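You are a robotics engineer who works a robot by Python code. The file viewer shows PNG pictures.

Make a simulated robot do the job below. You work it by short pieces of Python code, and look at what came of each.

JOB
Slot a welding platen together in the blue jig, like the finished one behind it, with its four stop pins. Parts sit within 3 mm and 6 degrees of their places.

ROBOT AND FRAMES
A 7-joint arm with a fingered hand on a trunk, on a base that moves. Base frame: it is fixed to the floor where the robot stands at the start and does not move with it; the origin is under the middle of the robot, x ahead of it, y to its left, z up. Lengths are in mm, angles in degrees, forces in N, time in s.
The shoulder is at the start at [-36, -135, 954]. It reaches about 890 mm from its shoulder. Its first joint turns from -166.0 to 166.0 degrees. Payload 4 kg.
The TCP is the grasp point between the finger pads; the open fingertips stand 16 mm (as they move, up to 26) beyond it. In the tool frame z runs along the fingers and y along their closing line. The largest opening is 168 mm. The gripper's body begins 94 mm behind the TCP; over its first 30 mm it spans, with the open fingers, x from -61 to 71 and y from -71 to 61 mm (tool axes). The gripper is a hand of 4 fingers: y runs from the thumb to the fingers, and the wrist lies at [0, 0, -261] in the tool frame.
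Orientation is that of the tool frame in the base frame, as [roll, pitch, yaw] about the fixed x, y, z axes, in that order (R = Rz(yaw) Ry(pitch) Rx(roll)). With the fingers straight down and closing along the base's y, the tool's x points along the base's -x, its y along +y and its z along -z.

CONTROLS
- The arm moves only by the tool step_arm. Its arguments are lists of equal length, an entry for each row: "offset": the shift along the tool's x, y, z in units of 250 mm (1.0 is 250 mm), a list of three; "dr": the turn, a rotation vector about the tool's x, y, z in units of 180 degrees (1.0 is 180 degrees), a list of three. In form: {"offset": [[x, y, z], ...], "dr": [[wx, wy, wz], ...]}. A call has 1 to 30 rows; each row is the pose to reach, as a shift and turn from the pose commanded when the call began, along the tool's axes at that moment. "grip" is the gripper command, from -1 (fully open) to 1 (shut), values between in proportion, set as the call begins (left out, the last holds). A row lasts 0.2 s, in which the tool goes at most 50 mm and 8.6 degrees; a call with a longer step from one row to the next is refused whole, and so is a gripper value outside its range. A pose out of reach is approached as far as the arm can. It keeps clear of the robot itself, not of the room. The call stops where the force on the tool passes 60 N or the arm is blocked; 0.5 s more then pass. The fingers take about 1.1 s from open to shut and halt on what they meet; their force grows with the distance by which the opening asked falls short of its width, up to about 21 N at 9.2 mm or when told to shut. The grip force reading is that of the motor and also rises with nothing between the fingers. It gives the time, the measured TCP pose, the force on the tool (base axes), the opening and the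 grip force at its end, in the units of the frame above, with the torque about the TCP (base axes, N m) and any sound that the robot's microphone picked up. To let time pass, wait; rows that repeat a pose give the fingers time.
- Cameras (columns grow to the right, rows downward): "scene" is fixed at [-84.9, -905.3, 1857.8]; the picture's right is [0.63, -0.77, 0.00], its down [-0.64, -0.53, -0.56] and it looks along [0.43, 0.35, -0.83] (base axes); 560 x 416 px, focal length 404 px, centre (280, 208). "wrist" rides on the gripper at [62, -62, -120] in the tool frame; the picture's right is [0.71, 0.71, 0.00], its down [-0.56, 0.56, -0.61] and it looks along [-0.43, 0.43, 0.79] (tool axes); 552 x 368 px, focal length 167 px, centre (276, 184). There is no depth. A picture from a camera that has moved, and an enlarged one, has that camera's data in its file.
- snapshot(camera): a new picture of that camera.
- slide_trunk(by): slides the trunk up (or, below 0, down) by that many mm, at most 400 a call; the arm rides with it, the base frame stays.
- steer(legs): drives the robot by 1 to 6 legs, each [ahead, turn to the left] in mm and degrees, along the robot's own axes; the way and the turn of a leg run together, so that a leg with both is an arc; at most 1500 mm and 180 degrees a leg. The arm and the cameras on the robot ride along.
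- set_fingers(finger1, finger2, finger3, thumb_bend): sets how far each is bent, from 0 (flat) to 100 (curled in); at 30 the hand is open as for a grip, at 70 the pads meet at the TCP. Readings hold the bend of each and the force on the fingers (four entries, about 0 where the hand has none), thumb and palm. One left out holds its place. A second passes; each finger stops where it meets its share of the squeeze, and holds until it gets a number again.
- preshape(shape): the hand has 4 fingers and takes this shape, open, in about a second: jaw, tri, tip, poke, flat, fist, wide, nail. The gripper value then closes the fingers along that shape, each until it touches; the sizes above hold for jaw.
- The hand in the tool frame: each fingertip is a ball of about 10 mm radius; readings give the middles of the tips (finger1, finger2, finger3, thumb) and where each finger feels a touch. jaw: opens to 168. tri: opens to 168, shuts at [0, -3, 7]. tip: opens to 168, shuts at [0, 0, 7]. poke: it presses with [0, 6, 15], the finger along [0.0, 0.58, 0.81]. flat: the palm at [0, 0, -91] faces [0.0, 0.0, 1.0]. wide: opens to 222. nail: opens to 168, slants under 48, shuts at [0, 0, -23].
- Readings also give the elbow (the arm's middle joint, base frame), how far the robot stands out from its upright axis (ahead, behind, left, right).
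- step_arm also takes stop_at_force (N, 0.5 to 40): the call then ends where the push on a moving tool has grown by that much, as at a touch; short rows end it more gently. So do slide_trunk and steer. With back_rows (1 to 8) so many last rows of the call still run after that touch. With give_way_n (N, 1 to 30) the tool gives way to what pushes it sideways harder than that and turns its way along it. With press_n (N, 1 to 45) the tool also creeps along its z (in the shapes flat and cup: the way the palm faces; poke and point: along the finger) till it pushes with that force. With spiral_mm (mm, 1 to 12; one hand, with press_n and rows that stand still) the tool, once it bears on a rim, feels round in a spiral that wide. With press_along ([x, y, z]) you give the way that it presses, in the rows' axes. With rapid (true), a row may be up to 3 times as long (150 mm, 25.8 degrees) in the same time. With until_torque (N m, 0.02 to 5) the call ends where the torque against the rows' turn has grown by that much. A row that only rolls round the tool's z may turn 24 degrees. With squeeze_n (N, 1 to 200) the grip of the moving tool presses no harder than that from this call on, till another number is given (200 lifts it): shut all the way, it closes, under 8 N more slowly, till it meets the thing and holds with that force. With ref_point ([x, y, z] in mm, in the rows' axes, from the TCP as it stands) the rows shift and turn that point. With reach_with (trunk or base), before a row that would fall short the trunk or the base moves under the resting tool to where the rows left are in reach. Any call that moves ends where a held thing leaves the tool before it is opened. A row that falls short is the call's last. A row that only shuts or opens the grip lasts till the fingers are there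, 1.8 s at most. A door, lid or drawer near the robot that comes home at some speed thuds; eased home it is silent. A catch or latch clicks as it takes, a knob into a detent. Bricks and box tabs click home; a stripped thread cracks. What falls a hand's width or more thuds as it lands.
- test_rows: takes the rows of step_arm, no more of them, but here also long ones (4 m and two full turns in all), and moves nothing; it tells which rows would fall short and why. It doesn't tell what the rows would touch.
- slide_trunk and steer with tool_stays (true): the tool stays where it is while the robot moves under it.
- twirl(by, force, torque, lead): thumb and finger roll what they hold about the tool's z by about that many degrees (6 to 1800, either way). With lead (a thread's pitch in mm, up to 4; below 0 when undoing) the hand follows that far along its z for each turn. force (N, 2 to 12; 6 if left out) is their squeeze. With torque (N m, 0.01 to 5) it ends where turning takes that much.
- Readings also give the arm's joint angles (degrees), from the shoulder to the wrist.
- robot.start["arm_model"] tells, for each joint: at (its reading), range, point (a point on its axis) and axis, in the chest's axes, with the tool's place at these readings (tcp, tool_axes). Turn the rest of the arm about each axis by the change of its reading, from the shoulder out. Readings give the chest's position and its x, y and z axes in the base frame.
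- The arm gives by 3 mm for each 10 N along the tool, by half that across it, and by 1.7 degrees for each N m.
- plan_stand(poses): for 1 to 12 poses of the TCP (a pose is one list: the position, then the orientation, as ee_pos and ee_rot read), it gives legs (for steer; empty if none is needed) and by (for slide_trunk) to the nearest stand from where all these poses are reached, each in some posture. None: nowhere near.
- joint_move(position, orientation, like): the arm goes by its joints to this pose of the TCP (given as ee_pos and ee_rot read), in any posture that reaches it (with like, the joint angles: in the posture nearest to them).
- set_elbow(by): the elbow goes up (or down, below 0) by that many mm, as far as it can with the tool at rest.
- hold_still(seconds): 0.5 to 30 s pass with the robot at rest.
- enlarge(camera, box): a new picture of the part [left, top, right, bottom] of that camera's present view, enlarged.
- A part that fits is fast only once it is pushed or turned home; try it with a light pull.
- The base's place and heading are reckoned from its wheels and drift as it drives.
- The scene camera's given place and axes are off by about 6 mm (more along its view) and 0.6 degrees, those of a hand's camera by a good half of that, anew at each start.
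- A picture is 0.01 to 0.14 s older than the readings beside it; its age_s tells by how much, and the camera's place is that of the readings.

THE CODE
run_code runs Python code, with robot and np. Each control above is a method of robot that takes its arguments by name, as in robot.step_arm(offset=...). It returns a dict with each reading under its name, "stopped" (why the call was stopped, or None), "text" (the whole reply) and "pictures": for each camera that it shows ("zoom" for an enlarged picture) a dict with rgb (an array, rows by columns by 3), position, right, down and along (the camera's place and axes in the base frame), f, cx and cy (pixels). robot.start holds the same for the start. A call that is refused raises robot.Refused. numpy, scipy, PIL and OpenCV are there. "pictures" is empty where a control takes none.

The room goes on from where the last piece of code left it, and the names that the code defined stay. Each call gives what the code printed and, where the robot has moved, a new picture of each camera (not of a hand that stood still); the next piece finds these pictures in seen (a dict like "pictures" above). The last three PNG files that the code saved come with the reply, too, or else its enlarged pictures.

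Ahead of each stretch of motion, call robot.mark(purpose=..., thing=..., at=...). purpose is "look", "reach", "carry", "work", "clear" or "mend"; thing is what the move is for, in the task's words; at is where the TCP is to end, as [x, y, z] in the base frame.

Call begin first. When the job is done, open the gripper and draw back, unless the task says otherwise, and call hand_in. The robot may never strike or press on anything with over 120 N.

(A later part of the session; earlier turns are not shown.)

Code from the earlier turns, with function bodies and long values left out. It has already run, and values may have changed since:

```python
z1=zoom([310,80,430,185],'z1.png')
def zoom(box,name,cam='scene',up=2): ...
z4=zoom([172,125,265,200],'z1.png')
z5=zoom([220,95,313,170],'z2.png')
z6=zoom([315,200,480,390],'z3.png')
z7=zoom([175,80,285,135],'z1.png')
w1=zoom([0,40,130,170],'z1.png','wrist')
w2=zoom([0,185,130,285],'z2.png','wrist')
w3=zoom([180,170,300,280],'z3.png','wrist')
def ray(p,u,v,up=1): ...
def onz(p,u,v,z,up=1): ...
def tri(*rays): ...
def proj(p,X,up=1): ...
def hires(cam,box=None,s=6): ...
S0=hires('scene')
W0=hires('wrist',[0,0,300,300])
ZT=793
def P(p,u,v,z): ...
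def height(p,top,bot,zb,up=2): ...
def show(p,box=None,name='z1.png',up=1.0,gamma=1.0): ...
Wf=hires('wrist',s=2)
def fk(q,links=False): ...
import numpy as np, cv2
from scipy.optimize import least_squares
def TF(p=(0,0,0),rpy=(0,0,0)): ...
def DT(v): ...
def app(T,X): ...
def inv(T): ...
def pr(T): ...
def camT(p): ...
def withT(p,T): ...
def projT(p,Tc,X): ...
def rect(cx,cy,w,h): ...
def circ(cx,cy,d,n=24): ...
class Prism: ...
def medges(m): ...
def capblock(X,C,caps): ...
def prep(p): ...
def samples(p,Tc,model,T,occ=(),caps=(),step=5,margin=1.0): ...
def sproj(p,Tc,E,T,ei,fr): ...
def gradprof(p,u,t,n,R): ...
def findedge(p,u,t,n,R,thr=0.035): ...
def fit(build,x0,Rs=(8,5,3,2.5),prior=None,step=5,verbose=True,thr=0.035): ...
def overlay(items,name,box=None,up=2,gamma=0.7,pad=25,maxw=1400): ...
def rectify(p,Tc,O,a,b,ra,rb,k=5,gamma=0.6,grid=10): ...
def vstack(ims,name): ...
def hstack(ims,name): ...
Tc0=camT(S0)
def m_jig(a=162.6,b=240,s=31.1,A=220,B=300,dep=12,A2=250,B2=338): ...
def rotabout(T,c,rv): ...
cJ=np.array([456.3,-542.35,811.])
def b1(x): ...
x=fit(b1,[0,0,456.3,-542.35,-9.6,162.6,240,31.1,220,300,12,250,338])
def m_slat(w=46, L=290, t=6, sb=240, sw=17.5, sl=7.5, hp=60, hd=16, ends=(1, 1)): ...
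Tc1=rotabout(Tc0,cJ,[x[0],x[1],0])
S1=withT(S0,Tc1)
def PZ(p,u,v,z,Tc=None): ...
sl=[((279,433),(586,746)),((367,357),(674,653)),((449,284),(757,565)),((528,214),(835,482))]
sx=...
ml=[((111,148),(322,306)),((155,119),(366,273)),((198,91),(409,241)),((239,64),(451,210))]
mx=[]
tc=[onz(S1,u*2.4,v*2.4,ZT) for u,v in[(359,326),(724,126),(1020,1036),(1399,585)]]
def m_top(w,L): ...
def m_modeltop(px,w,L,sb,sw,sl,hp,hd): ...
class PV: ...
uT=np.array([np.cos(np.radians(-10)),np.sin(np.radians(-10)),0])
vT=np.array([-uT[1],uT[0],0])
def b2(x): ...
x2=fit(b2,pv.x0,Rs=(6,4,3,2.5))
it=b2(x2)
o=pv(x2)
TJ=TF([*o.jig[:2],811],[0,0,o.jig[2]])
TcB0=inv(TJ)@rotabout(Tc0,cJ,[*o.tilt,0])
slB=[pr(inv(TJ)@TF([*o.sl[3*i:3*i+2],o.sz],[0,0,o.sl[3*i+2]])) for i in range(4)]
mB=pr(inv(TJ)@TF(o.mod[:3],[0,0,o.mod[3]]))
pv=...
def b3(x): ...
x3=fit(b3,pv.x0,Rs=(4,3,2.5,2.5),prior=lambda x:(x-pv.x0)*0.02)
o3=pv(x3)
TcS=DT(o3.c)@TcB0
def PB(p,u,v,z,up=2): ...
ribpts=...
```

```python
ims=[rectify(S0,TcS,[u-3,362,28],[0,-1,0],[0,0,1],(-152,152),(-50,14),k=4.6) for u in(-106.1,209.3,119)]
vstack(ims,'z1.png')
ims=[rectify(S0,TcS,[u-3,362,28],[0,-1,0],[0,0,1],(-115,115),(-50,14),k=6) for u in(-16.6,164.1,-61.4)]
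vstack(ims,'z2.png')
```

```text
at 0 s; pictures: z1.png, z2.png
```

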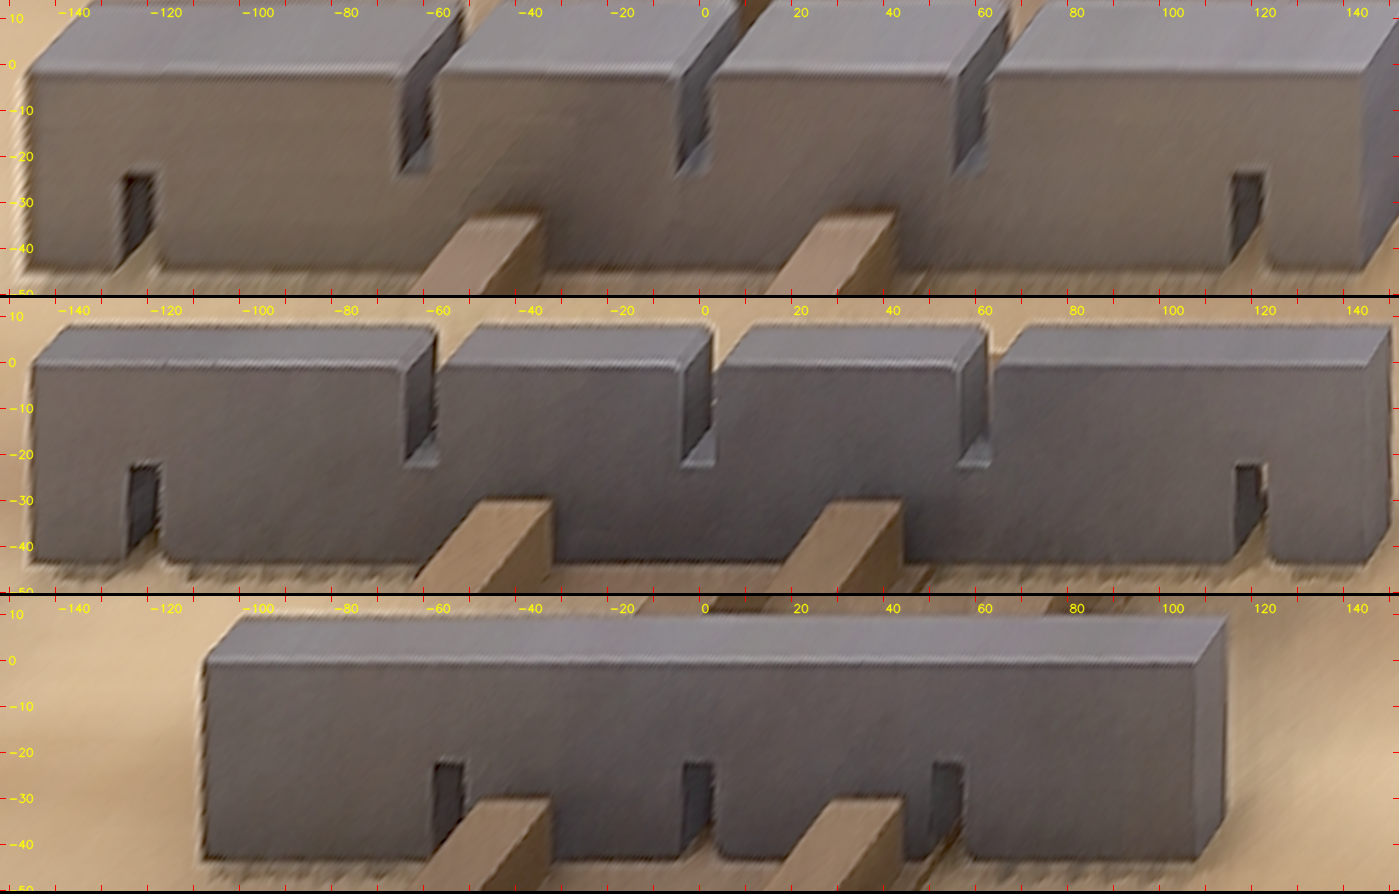

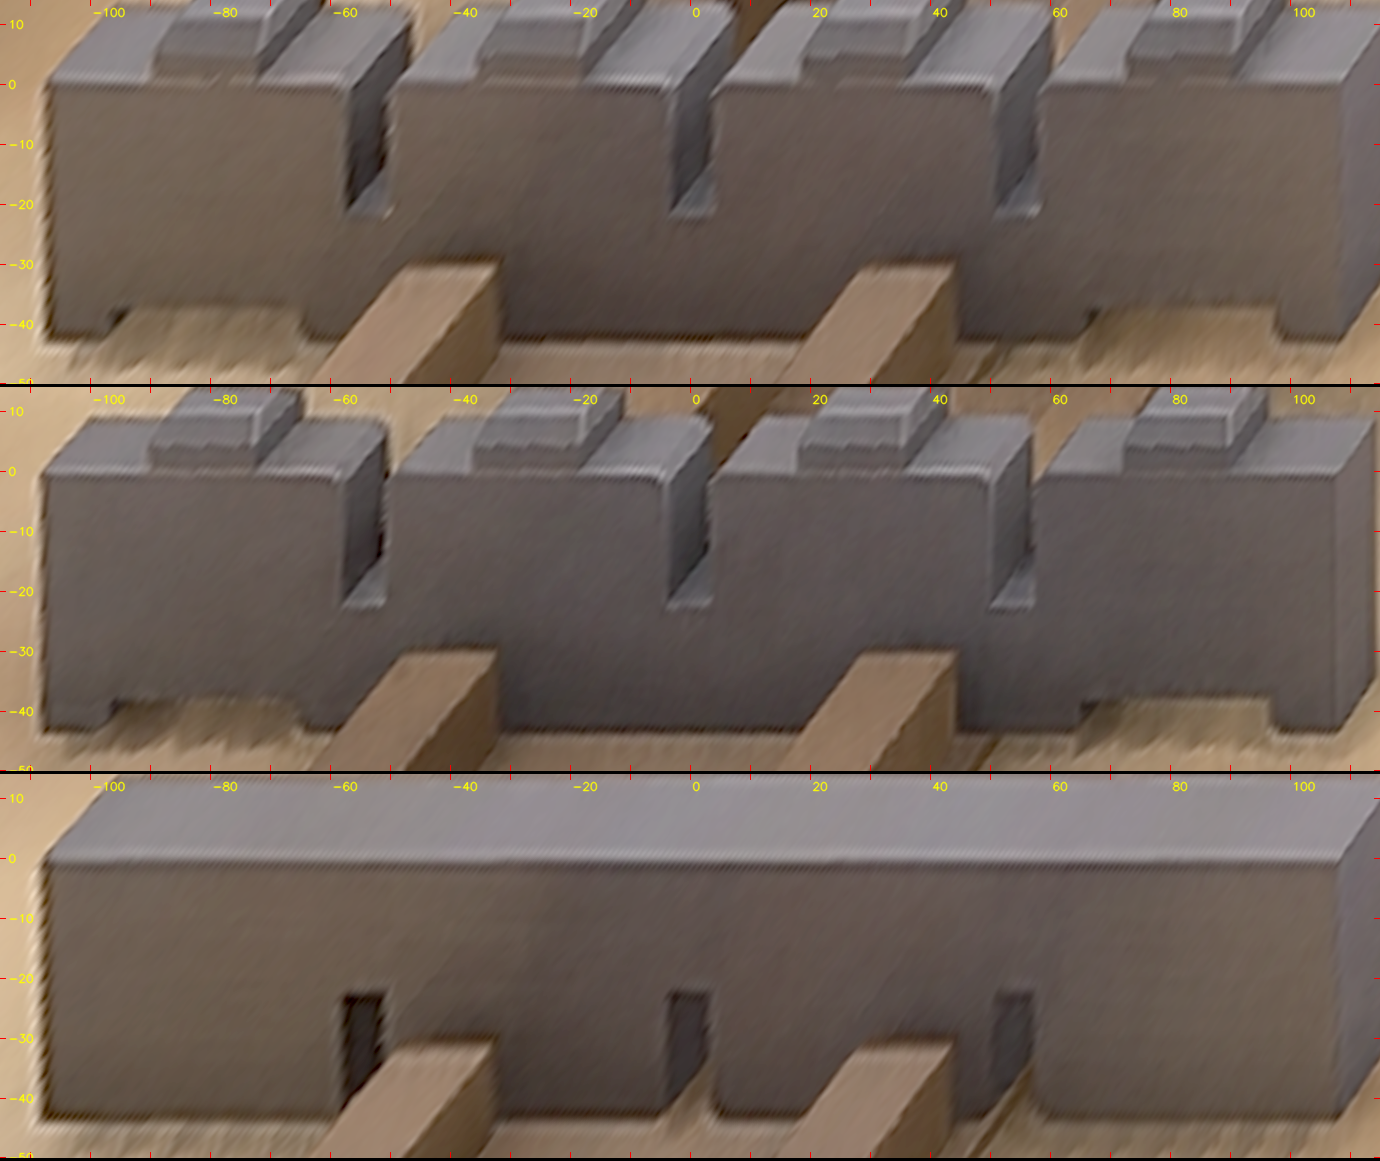

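```python
def ribpoly(L,H,top=(),bot=(),notch=(),sw=7.2,c=1.6):
    P_=[(-L/2,-H)]
    for x in sorted(list(bot)+list(notch)):
        if x in bot: P_+=[(x-sw/2-c,-H),(x-sw/2,-H+c),(x-sw/2,-H/2+.3),(x+sw/2,-H/2+.3),(x+sw/2,-H+c),(x+sw/2+c,-H)]
        else: P_+=[(x-16.5,-H),(x-15.8,-H+5),(x+15.8,-H+5),(x+16.5,-H)]
    P_+=[(L/2,-H),(L/2,0)]
    for x in sorted(top,reverse=True): P_+=[(x+sw/2+c,0),(x+sw/2,-c),(x+sw/2,-H/2-.3),(x-sw/2,-H/2-.3),(x-sw/2,-c),(x-sw/2-c,0)]
    P_+=[(-L/2,0)]
    if len(P_)==24: P_+=[(-L/2,-H/2)]
    return np.array(P_,float)
def m_rib(kind,H=42,t=6,sw=7.2,dL=0):
    if kind=='L': return [Prism([ribpoly(290+dL,H,(-60,0,60),(-120,120),sw=sw)],-t/2,t/2,'y')]
    if kind=='C': return [Prism([ribpoly(216+dL,H,(),(-54,0,54),sw=sw)],-t/2,t/2,'y')]
    return [Prism([ribpoly(216+dL,H,(-54,0,54),(),(-81,81),sw=sw)],-t/2,t/2,'y')]+[Prism([rect(x,0,18,t)],0,4,ends=(0,1)) for x in(-81,-27,27,81)]+[Prism([rect(x,0,14.5,t-3.5)],4,6,ends=(0,1),sides=False) for x in(-81,-27,27,81)]
kinds='LCECLCEL'
ru=[-106.1,-61.4,-16.6,28.9,74,119,164.1,209.3]
rack=[Prism([rect((a+b)/2,362+j*38,b-a-7.4,13)],-15,-2,ends=(0,0),sides=False) for a,b in zip([-128]+ru,ru+[231]) for j in(-1,1)]
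pv=PV(r=np.ravel([[u,362,90] for u in ru]),z=28,d=[42,6,7.2,0])
def b4(x):
    o=pv(x);M={k:m_rib(k,*o.d) for k in 'LCE'}
    L=[(M[k],TF([*o.r[3*i:3*i+2],o.z],[0,0,o.r[3*i+2]])) for i,k in enumerate(kinds)]
    return [(S0,TcS,m,T,[l for j,l in enumerate(L) if j==i-1]+[(rack,np.eye(4))],[]) for i,(m,T) in enumerate(L)]
x4=fit(b4,pv.x0,Rs=(3,2.5,2.5),prior=lambda x:(x-pv.x0)*0.02);pv.show(x4,fit.sd);o4=pv(x4)
overlay(b4(x4),'z1.png')
ft=[[(125,499),(190,457),(240,490),(176,537),(208,649)],[(72,376),(150,351),(177,396),(97,428),None],[(439,228),(516,212),(535,266),(455,281),(478,390)],[(938,206),(1018,210),(1009,262),(929,261),(933,372)]]
for f in ft:
    X=np.array([PB(z7,*q,36) for q in f[:4]]);d=X[1]-X[0]+X[2]-X[3];print(X.mean(0),np.degrees(np.arctan2(d[1],d[0])),np.linalg.norm(X-np.roll(X,1,0),axis=1))
```

```text
fit: [(355, 355, 0.11), (242, 242, 0.09), (335, 339, 0.29), (235, 236, 0.06), (330, 336, 0.11), (232, 233, 0.07), (328, 329, 0.35), (333, 342, 0.12)]
r [-107.72  359.8    90.    -62.73  359.81   89.98  -17.6   360.06   90.     27.21  359.79   89.99   72.16  359.74   90.    117.14  359.76   89.99  162.36
  360.09   89.99  207.07  359.77   90.01] ('+-', [0.57, 1.31, 0.05, 0.65, 1.35, 0.07, 0.72, 1.32, 0.08, 0.79, 1.35, 0.08, 0.86, 1.31, 0.05, 0.93, 1.34, 0.08, 1.01, 1.32, 0.1, 1.07, 1.31, 0.06])
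z [30.66] ('+-', [1.62])
d [43.53  5.84  7.   -0.4 ] ('+-', [0.18, 0.07, 0.21, 0.48])
[ -3.15 566.5   36.  ] 6.908065274900229 [27.66 29.05 25.73 30.24]
[ 11.96 626.34  36.  ] -12.045899404664384 [29.74 29.31 26.77 30.97]
[153.73 601.46  36.  ] -24.62454311707655 [30.24 29.02 31.19 29.64]
[291.88 488.12  36.  ] -44.17520279114194 [30.36 29.66 28.71 29.22]
at 0 s; pictures: z1.png
```

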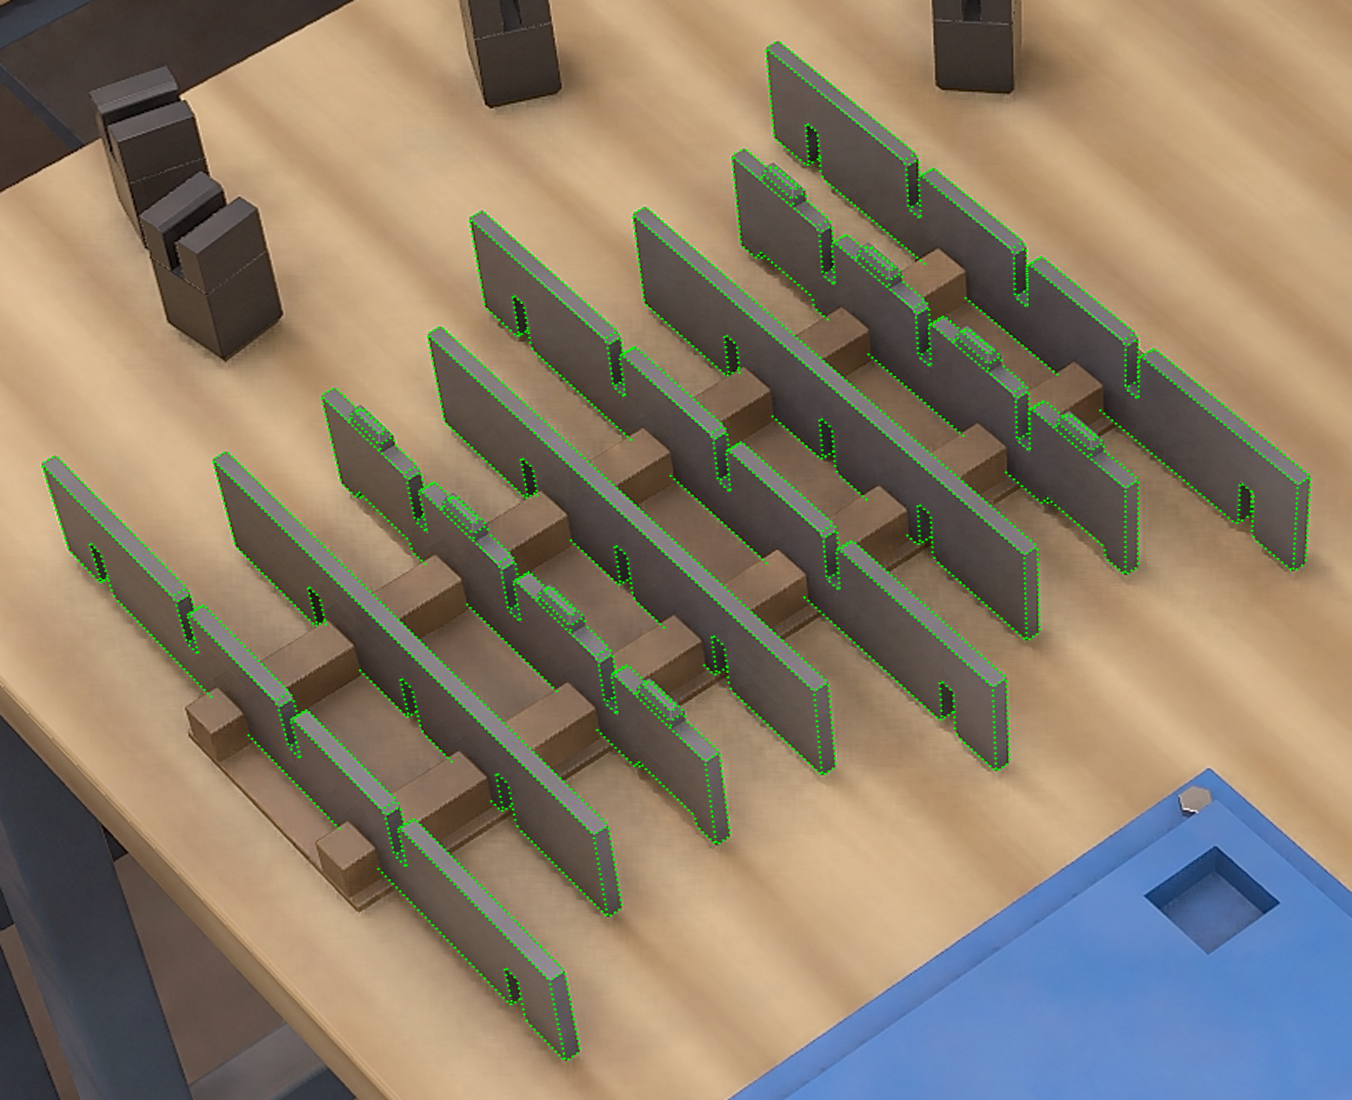

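```python
def m_foot(w=30,H=54,sd=19,sw=7.2,c=2.0,cb=1.5):
    # origin middle of top; slot runs along x
    pl=np.array([(-w/2,-sd),(-sw/2,-sd),(-sw/2,-c),(-sw/2-c,0),(-w/2,0)]);pr_=pl*[-1,1]
    A=Prism([pl],-w/2,w/2,'y');B=Prism([pr_],-w/2,w/2,'y')
    for q in(A,B): q.A=np.array([[0,0,1],[1,0,0],[0,1,0.]])
    return [A,B,Prism([rect(0,0,w,w)],-H+cb,-sd,ends=(1,1))]
ZTB=-17
pv=PV(f=[-3.15,566.5,8,12,626.3,-12,153.7,601.5,-24.6+90,291.9,488.1,-44.2+90],d=[30,53,19,7.2,2])
def b5(x):
    o=pv(x);m=m_foot(*o.d)
    L=[(m,TF([*o.f[3*i:3*i+2],ZTB+o.d[1]],[0,0,o.f[3*i+2]])) for i in range(4)]
    return [(S0,TcS,m,T,[L[0]] if i==1 else [],[]) for i,(m,T) in enumerate(L)]
x5=fit(b5,pv.x0,Rs=(5,4,3,2.5),prior=lambda x:(x-pv.x0)*0.02,step=3);pv.show(x5,fit.sd);o5=pv(x5)
hstack([overlay([i],None,up=4,gamma=0.5,pad=10) for i in b5(x5)],'z1.png')
def m_pin(d=25,H=26,sd=16,sl=0):
    return [Prism([circ(0,0,d)],-H,0)]+([Prism([circ(0,0,sd)],-H-sl,-H,ends=(1,0))] if sl else [])
print([PB(z6,u,v,30) for u,v in[(520,46),(583,98),(650,153),(719,209)]])
zp=zoom([370,200,450,268],'z2.png')
```

```text
fit: [(276, 276, 0.15), (230, 230, 0.2), (255, 255, 0.14), (253, 255, 0.21)]
f [ -5.05 563.83   8.64  11.01 624.27 -13.79 153.   600.01  66.71 290.09 486.51  43.49] ('+-', [0.21, 0.31, 0.61, 0.21, 0.36, 0.6, 0.21, 0.33, 0.49, 0.25, 0.29, 0.51])
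d [29.86 55.08 19.12  6.96  1.9 ] ('+-', [0.13, 0.3, 0.23, 0.22, 0.16])
[array([ 211.69, -155.62,   30.  ]), array([ 211.38, -210.93,   30.  ]), array([ 211.25, -267.28,   30.  ]), array([ 211.5 , -322.67,   30.  ])]
z2.png (416, 560, 3) 2474.5 -515.3 48.9
at 0 s; pictures: z1.png, z2.png
```

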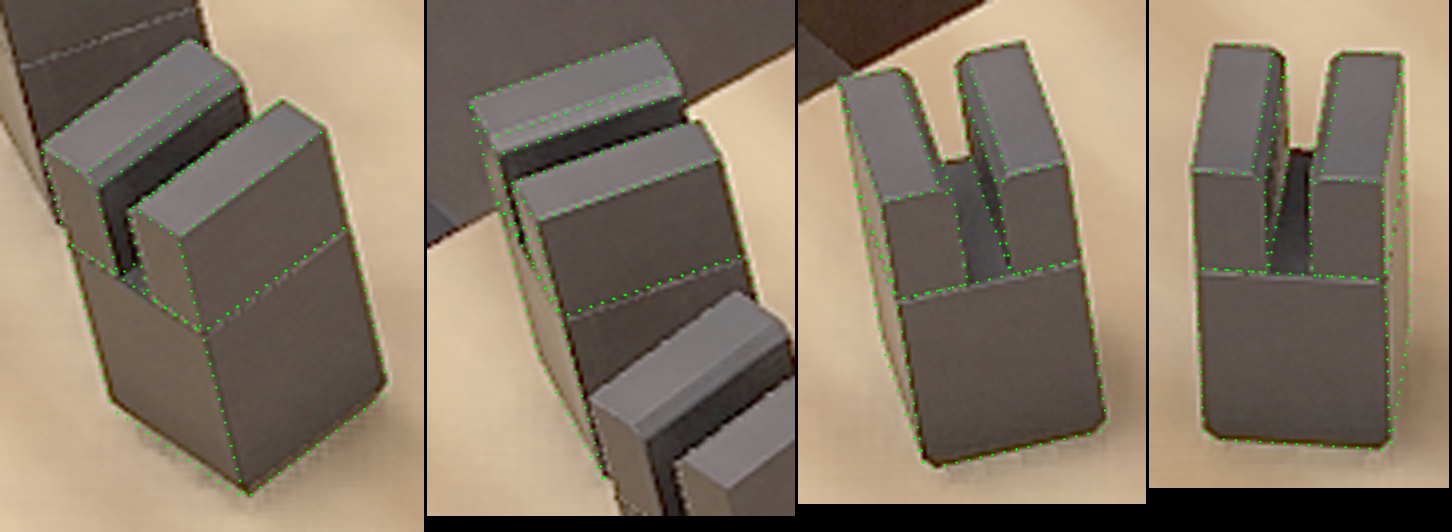

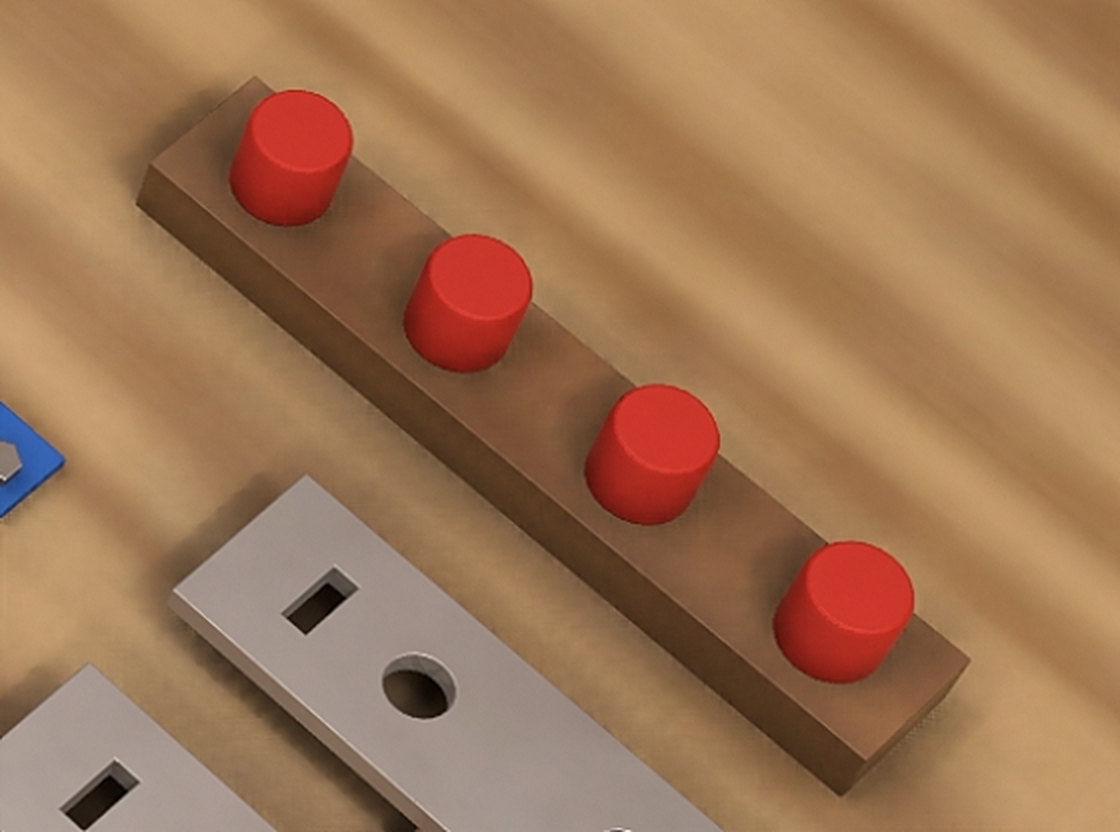

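```python
def m_pin(d=25,H=26,sd=16,sl=0):
    return [Prism([circ(0,0,d)],-H,0)]+([Prism([circ(0,0,sd)],-H-sl,-H,ends=(1,0))] if sl else [])
hc=[PB(zp,*q,2) for q in[(150,164),(256,76),(970,659),(862,760)]];print(hc)
TM=TF(o3.mod)
pv=PV(d=[25,27],h=[np.mean(hc,0)[0],np.mean(hc,0)[1],36,230,19],p=[211.5,-155.6,211.5,-211,211.5,-267.3,211.5,-322.7])
def b6(x):
    o=pv(x);m=m_pin(*o.d);zt=ZTB+o.h[4]
    L=[(m,TF([*o.p[2*i:2*i+2],zt+o.d[1]])) for i in range(4)]
    it=[(S0,TcS,m,T,[],[]) for m,T in L]+[(S0,TcS,[Prism([rect(0,0,o.h[2],o.h[3])],0,o.h[4])],TF([*o.h[:2],ZTB]),L,[])]
    it+=[(S0,TcS,m,TM@TF([i*81,j*90,o.d[1]]),[],[]) for i in(-1,1) for j in(-1,1)]
    return it
x6=fit(b6,pv.x0,Rs=(7,5,4,3,2.5),prior=lambda x:(x-pv.x0)*0.02,step=3);pv.show(x6,fit.sd);o6=pv(x6)
hstack([overlay(b6(x6)[:5],None,up=1.6),overlay(b6(x6)[5:],None,up=1.3)],'z1.png')
MJ=m_jig(162,240,31.6,219.7,299.7,14,249.5,341);MR={k:m_rib(k,43.7,5.9,7.0) for k in'LCE'};MF=m_foot(29.9,55,19.1,7.0,1.9,2)
MS=m_slat(47.9,289.7,7.4,240,19,7.5,60,16.7);MM=m_modeltop(54,47.9,289.7,240,19,7.5,60,16.7)
MT=[Prism([rect(-160.67+359,677.8-750,718,1500)],-30,0,ends=(0,1),sides=False)]
parts={'jig':(MJ,np.eye(4)),'model':(MM,TM),'table':(MT,TF([0,0,ZTB]))}
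for i,k in enumerate(kinds): parts['rib%d'%i]=(MR[k],TF([o4.r[3*i],359.8,o4.z],[0,0,90]))
for i in range(4):
    parts['foot%d'%i]=(MF,TF([*o5.f[3*i:3*i+2],38],[0,0,o5.f[3*i+2]]))
    parts['slat%d'%i]=(MS,TF([*o3.sl[2*i:2*i+2],o3.sz]))
def eeT(r): return TF(r['ee_pos'],r['ee_rot'])
def handcaps(r,Te):
    caps=[]
    for tip,d in zip(r['fingertips'],[(1,0),(0,1),(-1,0),(0,-1)]):
        tip=np.array(tip,float);base=np.array([d[0]*46,d[1]*46,-95.])
        caps.append((app(Te,tip),app(Te,base),15,21))
    caps.append((app(Te,[0,0,-125]),app(Te,[0,0,-260]),48,50))
    return caps
r0=robot.start;Te0=eeT(r0);Xnom=inv(Te0)@camT(W0);print(pr(Xnom))
TWB0=TJ.copy()
def b7(x):
    TBW=DT(x)@inv(TWB0);Tc=TBW@camT(W0);caps=handcaps(r0,TBW@Te0)
    return [(W0,Tc,*parts[k],[parts[q] for q in parts if q!=k and q[:3] in('rib','foo')],caps) for k in('jig','model','table','rib0','rib1','foot0')]
overlay(b7(np.zeros(6)),'z2.png')
```

```text
[array([ 194.84, -130.4 ,    2.  ]), array([ 235.05, -130.19,    2.  ]), array([ 234.85, -349.42,    2.  ]), array([ 194.55, -349.03,    2.  ])]
  fit: [(55, 55, 0.25), (57, 57, 0.29), (60, 60, 0.29), (62, 62, 0.27), (464, 476, 0.04), (47, 47, 0.2), (37, 37, 0.22), (43, 43, 0.24), (37, 37, 0.28)]
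d [24.92 24.14] ('+-', [0.15, 0.19])
h [ 214.74 -237.13   40.06  225.38   19.32] ('+-', [0.13, 0.32, 0.17, 0.64, 0.21])
p [ 214.45 -156.    214.46 -211.97  214.43 -267.92  214.46 -323.88] ('+-', [0.3, 0.29, 0.28, 0.29, 0.27, 0.27, 0.26, 0.25])
[  60.49  -60.   -120.91  -37.78    0.06   45.05]
at 0 s; pictures: z1.png, z2.png
```

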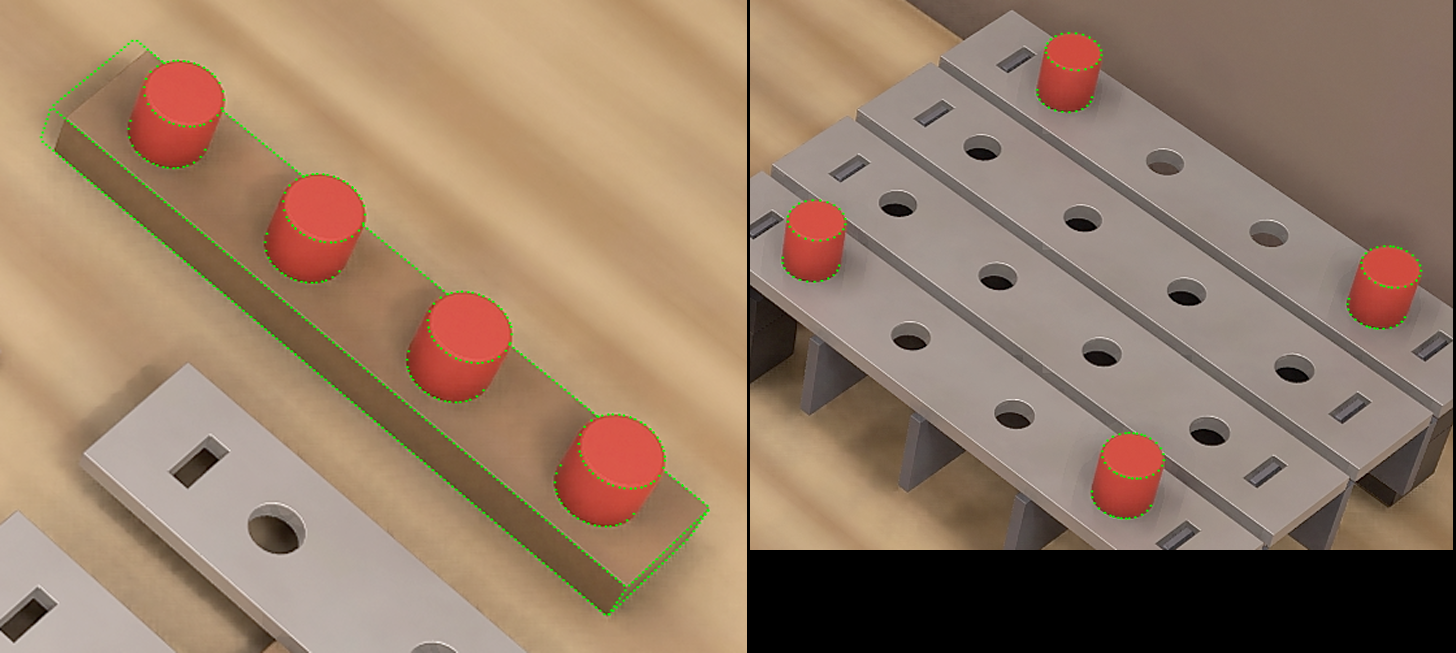

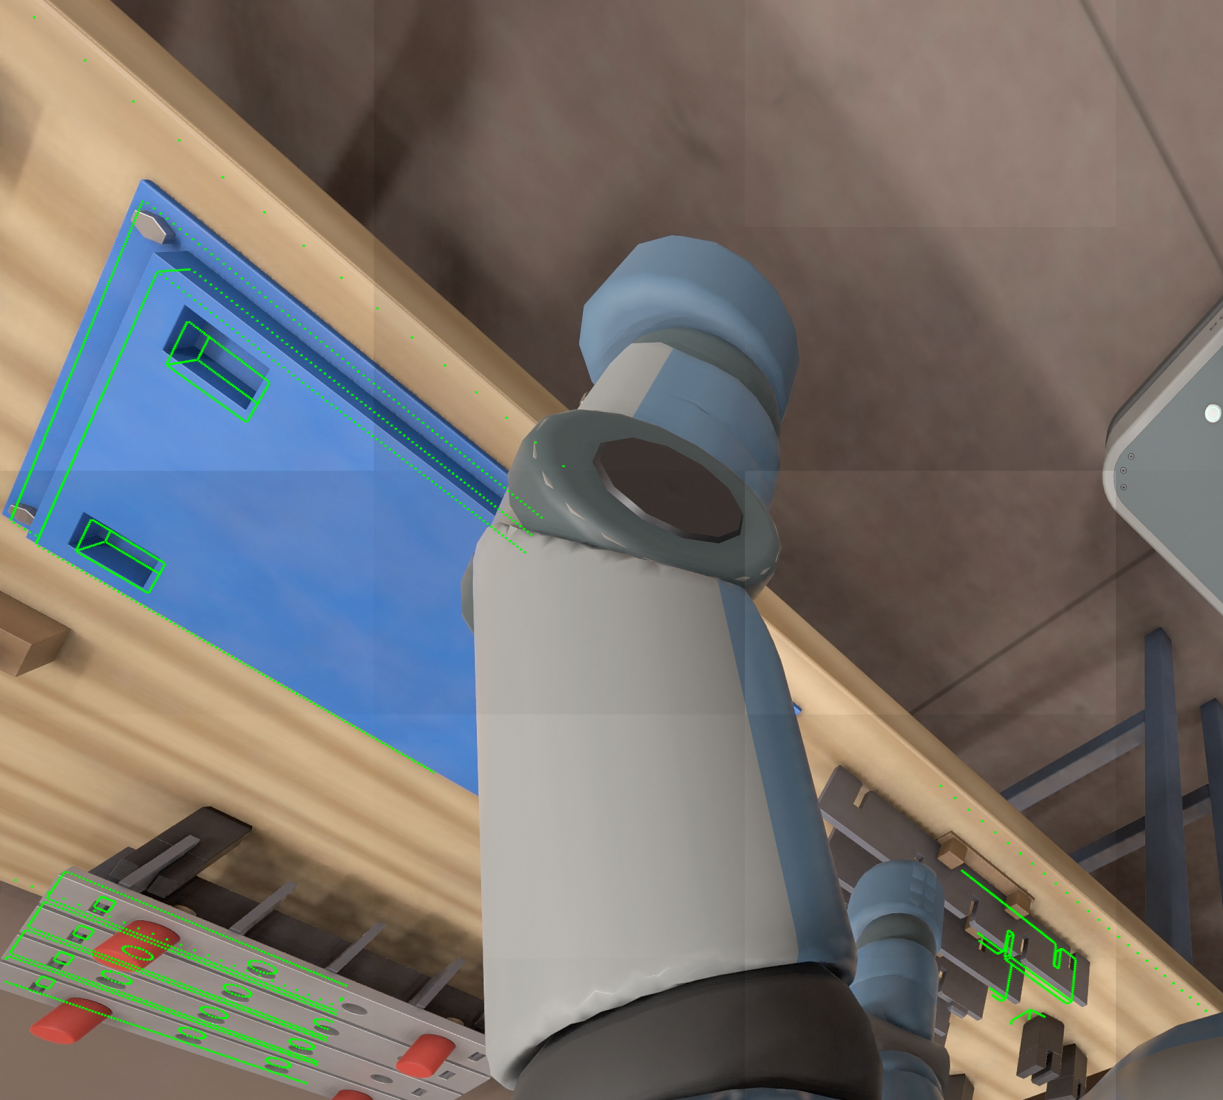

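```python
h=15.8
cor=[(w1,(254,216),(-81-h,-120-h,0)),(w1,(367,303),(-81-h,-120+h,0)),(w1,(335,357),(-81+h,-120+h,0)),(w1,(222,277),(-81+h,-120-h,0)),(w1,(115,499),(81-h,-120-h,0)),(w1,(195,600),(81+h,-120+h,0)),
(w2,(627,460),app(TM,[-81,30,0])),(w2,(463,395),app(TM,[-81,-30,0])),(w2,(489,567),app(TM,[81,30,0])),(w2,(334,514),app(TM,[81,-30,0])),(w3,(697,512),(-110.6,504.8,30.6))]
def rs(x):
    Tc=DT(x)@inv(TWB0)@camT(W0);return np.concatenate([projT(p,Tc,X)-np.array(u)/2 for p,u,X in cor])
s=least_squares(rs,np.zeros(6));print(s.x,s.fun)
x7=fit(b7,s.x,Rs=(6,4,3));print(x7,fit.sd)
TWB=inv(DT(x7)@inv(TWB0));print('TWB',pr(TWB));print('scene cam true',pr(TWB@TcS),'given',pr(Tc0))
overlay(b7(x7),'z2.png')
SW=withT(S0,TWB@TcS)
# chest corner
print(tri(ray(SW,567/0.7,470/0.7+600),ray(Wf,728/1.2,433/1.2)))
show(S0,[300,1050,950,1700],'z1.png',1.6,0.7)
wc=hires('wrist',[290,130,400,260]);show(wc,None,'z3.png',1.3,0.7)
```

```text
[15.79 -2.17 -8.52  0.12  0.18  0.07] [-0.84 -0.71  0.66 -0.31  0.22  1.19 -0.1   0.19  0.12 -1.19  0.39  0.68  0.18  0.08 -0.37  0.13  0.35  0.   -0.13  0.12 -0.47 -0.08]
  fit: [(643, 767, 0.51), (909, 964, 0.57), (43, 64, 1.34), (195, 197, 0.35), (46, 46, 0.12), (8, 8, 0.27)]
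[16.94 -2.67 -9.58  0.23  0.09  0.13] [0.17 0.1  0.14 0.02 0.01 0.02]
TWB [ 439.94 -536.86  820.54   -0.23   -0.09   -9.95]
scene cam true [ -96.6  -902.68 1865.02 -146.23    0.36  -50.73] given [ -84.9  -905.3  1857.8  -146.23    0.    -50.59]
(array([152.54, -91.28, 777.63]), [6.7, 6.7])
at 0 s; pictures: z2.png, z1.png, z3.png
```

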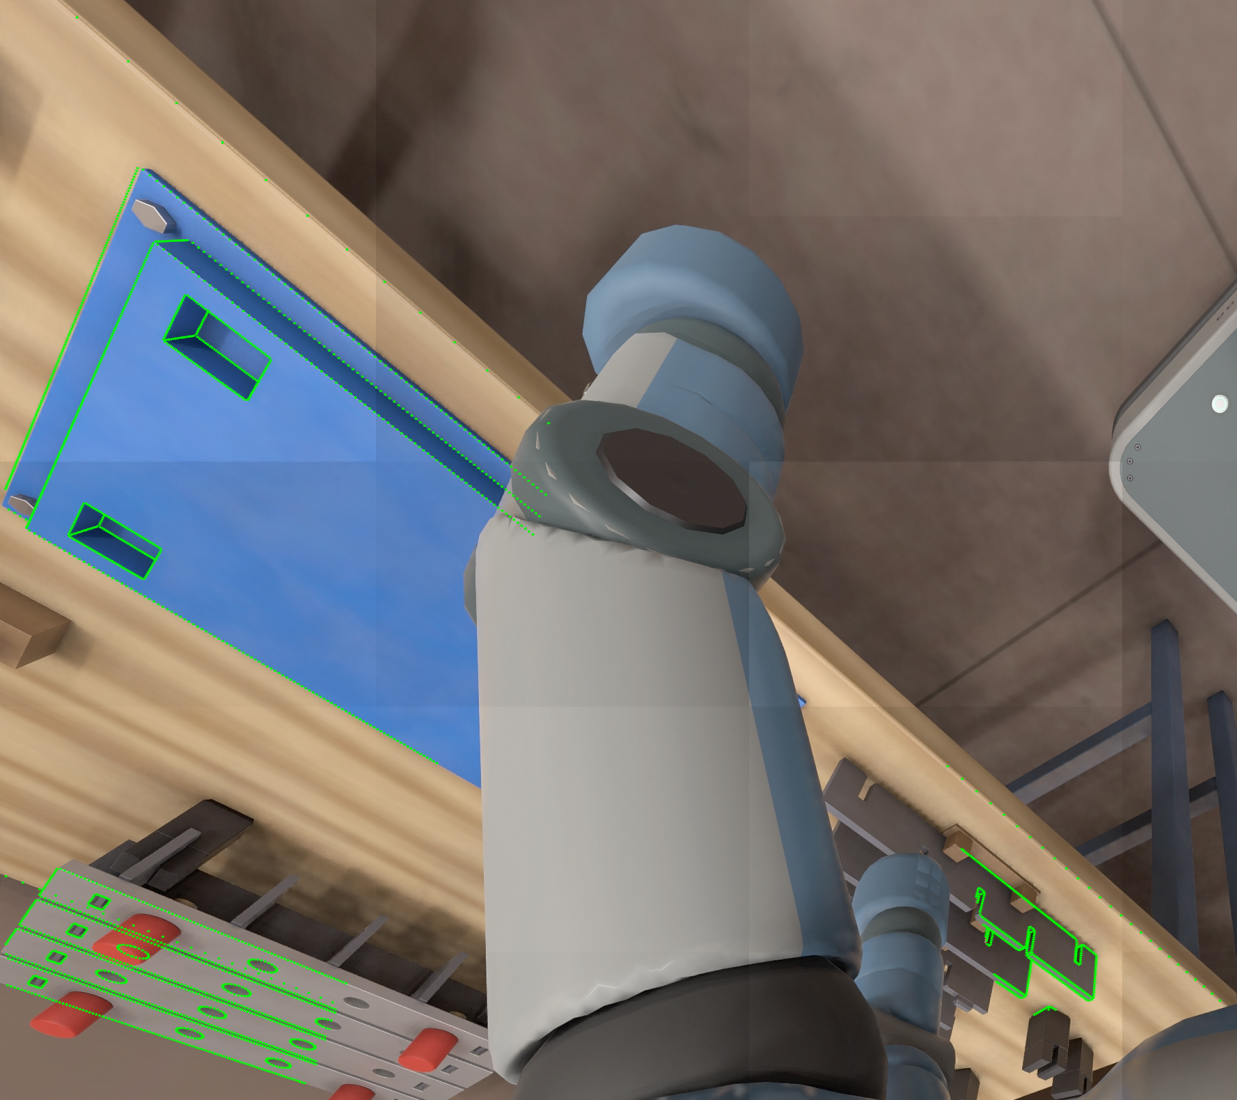

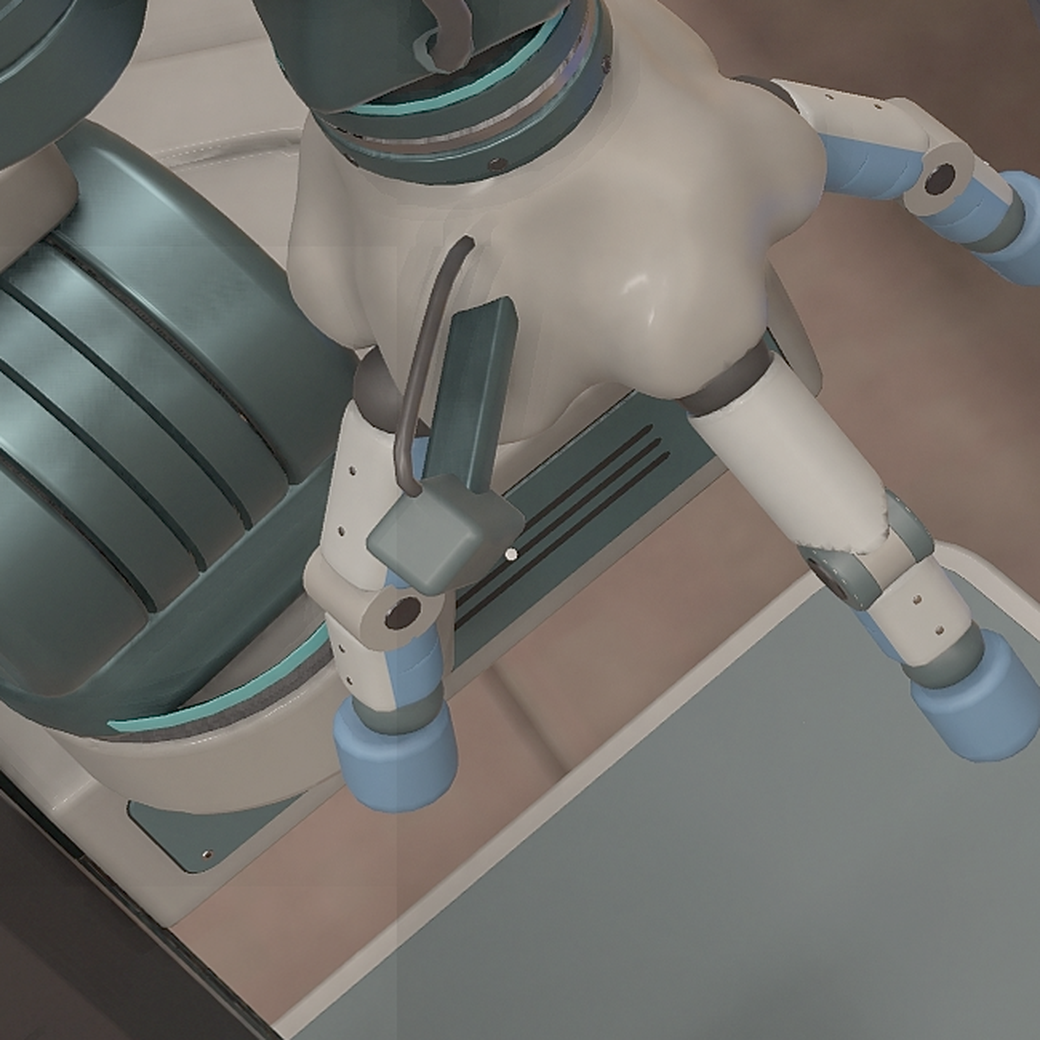

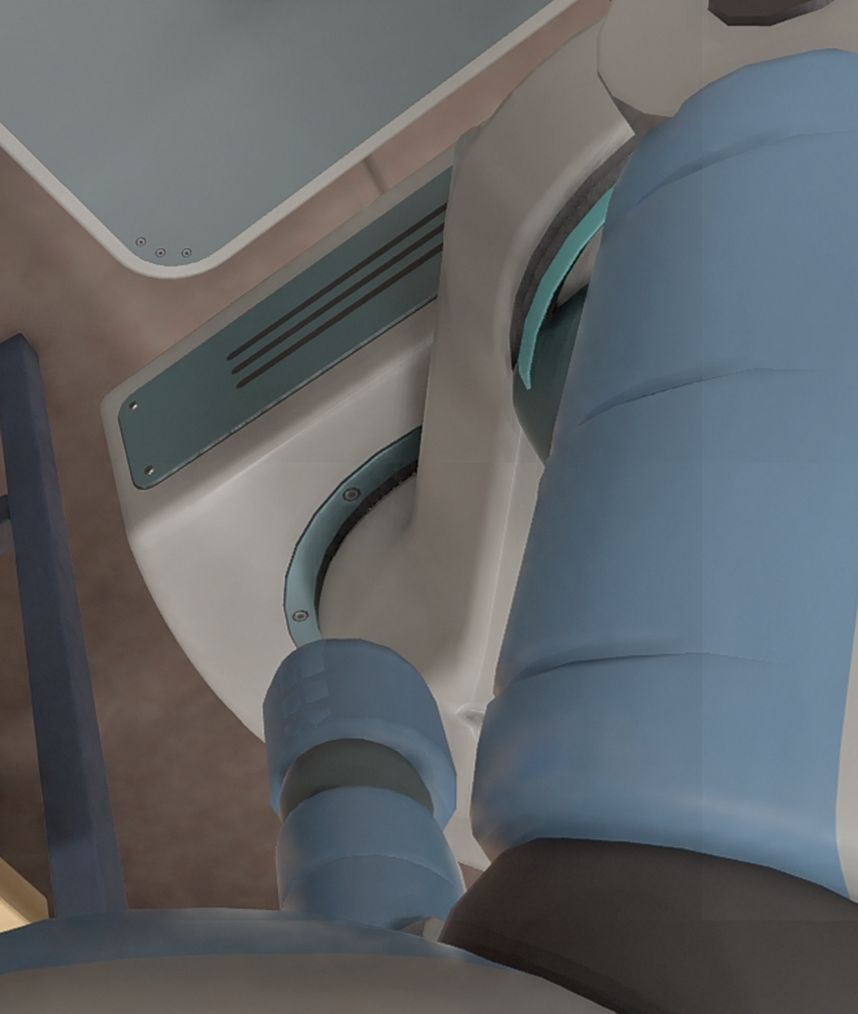

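```python
print([onz(wc,u/1.3,v/1.3,870).round() for u,v in[(130,535),(200,680),(265,742)]])
for i in range(4): parts['pin%d'%i]=(m_pin(24.9,24.1),TF([214.45,-156-56*i,26.4]))
TWB=TF([441,-537,819],[0,0,-9.9])
goal=app(TWB,[-366,128,0]);d=goal[:2]-np.array(r0['robot x, y, heading'][:2]);hd=np.degrees(np.arctan2(d[1],d[0]));print(goal,hd,np.linalg.norm(d))
def brief(r,keys=('t','stopped','ee_pos','ee_rot','contact_force','wrist_torque','grip_width','gripper_force','bend','finger forces','fingertips','joint angles','chest position','robot x, y, heading')):
    print({k:r.get(k) for k in keys})
robot.mark(purpose='reach',thing='feet (stand at the jig)',at=app(TWB,[-315,-185,307]).tolist())
r=robot.slide_trunk(by=60);brief(r)
r=robot.steer(legs=[[0,float(hd)],[float(np.linalg.norm(d)),0],[0,float(-9.9-hd)]]);print(r['text'])
```

```text
[array([ 144., -109.,  870.]), array([171., -34., 870.]), array([175.,  12., 870.])]
[ 102.46 -347.98  819.  ] -73.94522036017788 362.5190225699764
{'t': 1.0, 'stopped': "the arm was blocked (arm near the robot's body); the commanded pose is now the measured one", 'ee_pos': [49.6, -312.1, 1082.9], 'ee_rot': [180.0, 0.1, 180.0], 'contact_force': [0.0, 0.1, -0.4], 'wrist_torque': [-0.02, -0.08, 0.01], 'grip_width': 168.0, 'gripper_force': 0.1, 'bend': [30.0, 30.0, 30.0, 30.0], 'finger forces': [0.0, 0.0, 0.0, 0.1, 0.1, 0.0], 'fingertips': [[92.7, 0.3, 7.1], [0.3, 93.1, 7.1], [-93.0, 0.0, 7.1], [-0.3, -92.5, 6.7]], 'joint angles': [126.0, -42.8, -19.6, 109.5, -66.5, 90.1, -106.7], 'chest position': [-1.1, -1.3, 1049.7], 'robot x, y, heading': [2.2, 0.4, -0.1]}
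t: 10.9
ee_pos: [-204.8, -461.1, 1083.3]
ee_rot: [-179.9, 0.2, 103.8]
contact_force: [0.5, -0.5, -0.2]
wrist_torque: [0.03, 0.0, -0.01]
grip_width: 168.0
gripper_force: 0.1
shape: jaw
bend: [30.0, 30.0, 30.0, 30.0]
finger forces: [0.1, 0.0, 0.1, 0.1, 0.1, 0.0]
fingertips: [[92.7, 0.3, 7.1], [0.3, 93.1, 7.1], [-93.0, 0.0, 7.1], [-0.3, -92.5, 6.7]]
joint angles: [125.6, -42.2, -19.9, 109.9, -66.3, 90.0, -107.2]
elbow: [-3.4, -314.4, 1305.5]
trunk travel left (down, up): [-533.0, 57.0]
robot x, y, heading: [86.0, -336.8, -76.0]
stands out: [261.0, 257.0, 267.0, 417.0]
chest position: [86.2, -337.1, 1049.1]
chest axes: [[0.2379, -0.9713, 0.0001], [0.9713, 0.2379, 0.0001], [-0.0001, 0.0001, 1.0]]
stops so far: 2
stopped in leg 2: the robot was blocked (the scanner: something stands in the base's way); the commanded pose is now the measured one
at 11 s; pictures: scene, wrist
```

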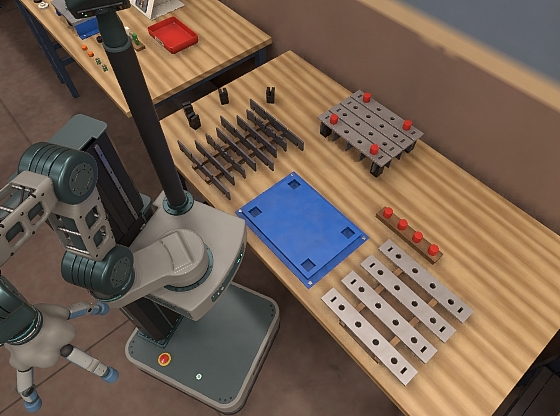

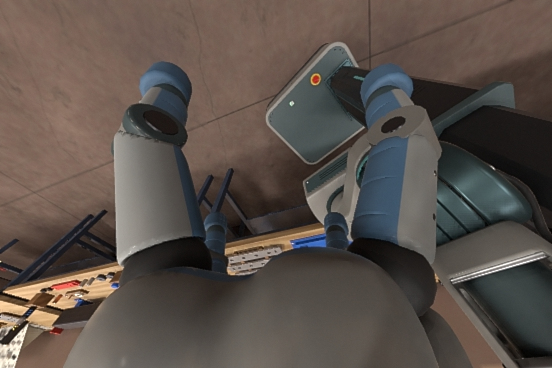

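```python
S1=hires('scene',[0,0,330,416],s=4);show(S1,None,'z1.png',0.8,0.7)
S1w=withT(S1,TWB@TcS)
```

```text
at 11 s; pictures: z1.png
```

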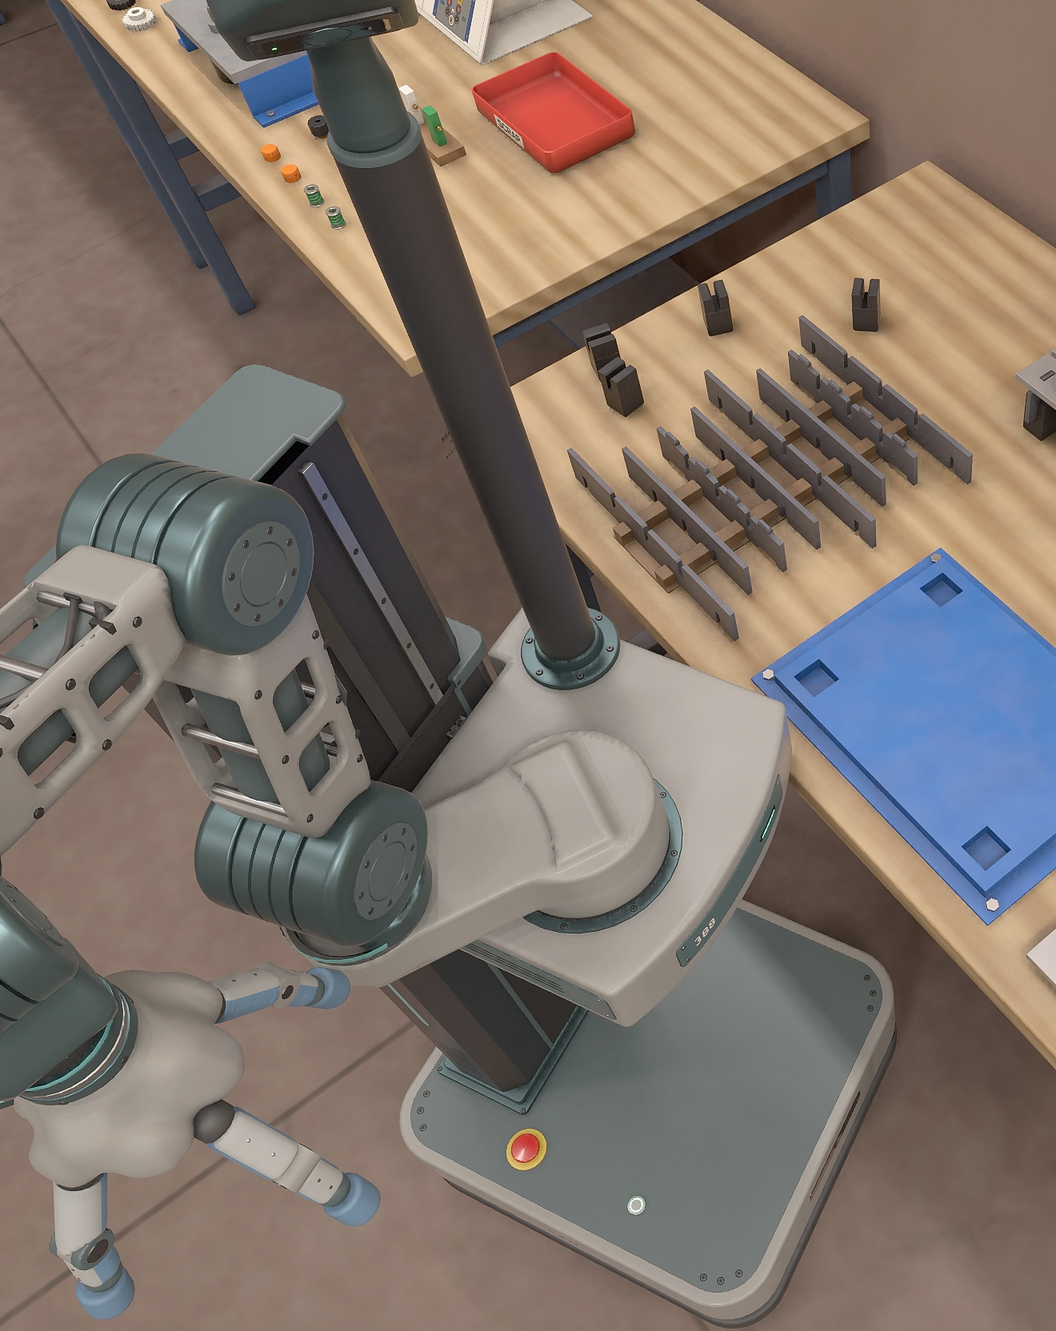

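```python
bx,by,bh=r['robot x, y, heading'];TR=TF([bx,by,0],[0,0,bh]);TBW=inv(TWB)
ol=[]
for u,v in[(785,705),(765,790),(700,895),(612,990),(520,612),(620,640),(570,650),(590,830)]:
    X=onz(S1w,u/.8,v/.8,886);ol.append(app(inv(TR),X));print(app(inv(TR),X).round(),app(TBW,X).round())
X=onz(S1w,612/.8,990/.8,886);print(tri(ray(S1w,632/.8,1025/.8),(X,np.array([0,0,1.]))))
for h in np.arange(-76,-5,11): print(h,app(TBW@TF([bx,by,0],[0,0,h]),np.array(ol))[:,0].max().round(1))
print(app(TBW,[bx,by,0]),app(TBW@TF([bx,by,0],[0,0,-10]),[60,0,0]))
print([app(inv(TR),onz(S1w,u/.8,v/.8,200)).round() for u,v in[(893,965),(745,1305),(400,1125)]])
```

```text
[149. 196. 886.] [-145.   79.   67.]
[174. 113. 886.] [-211.   23.   67.]
[172.   5. 886.] [-310.  -19.   67.]
[150. -93. 886.] [-408.  -39.   67.]
[-125.  182.  886.] [-269.  324.   67.]
[-23. 194. 886.] [-216.  235.   67.]
[-58. 165. 886.] [-257.  256.   67.]
[ 59.  17. 886.] [-345.   89.   67.]
(array([  32.17, -505.3 ,  801.72]), [0.3, 0.3])
-76 -144.9
-65 -138.4
-54 -140.9
-43 -152.4
-32 -172.3
-21 -191.7
-10 -209.9
[-384.13  136.18 -819.  ] [-324.13  136.08 -819.  ]
[array([220., 251., 200.]), array([ 241., -195.,  200.]), array([-250., -201.,  200.])]
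at 11 s; pictures: none, as the robot has not moved
```

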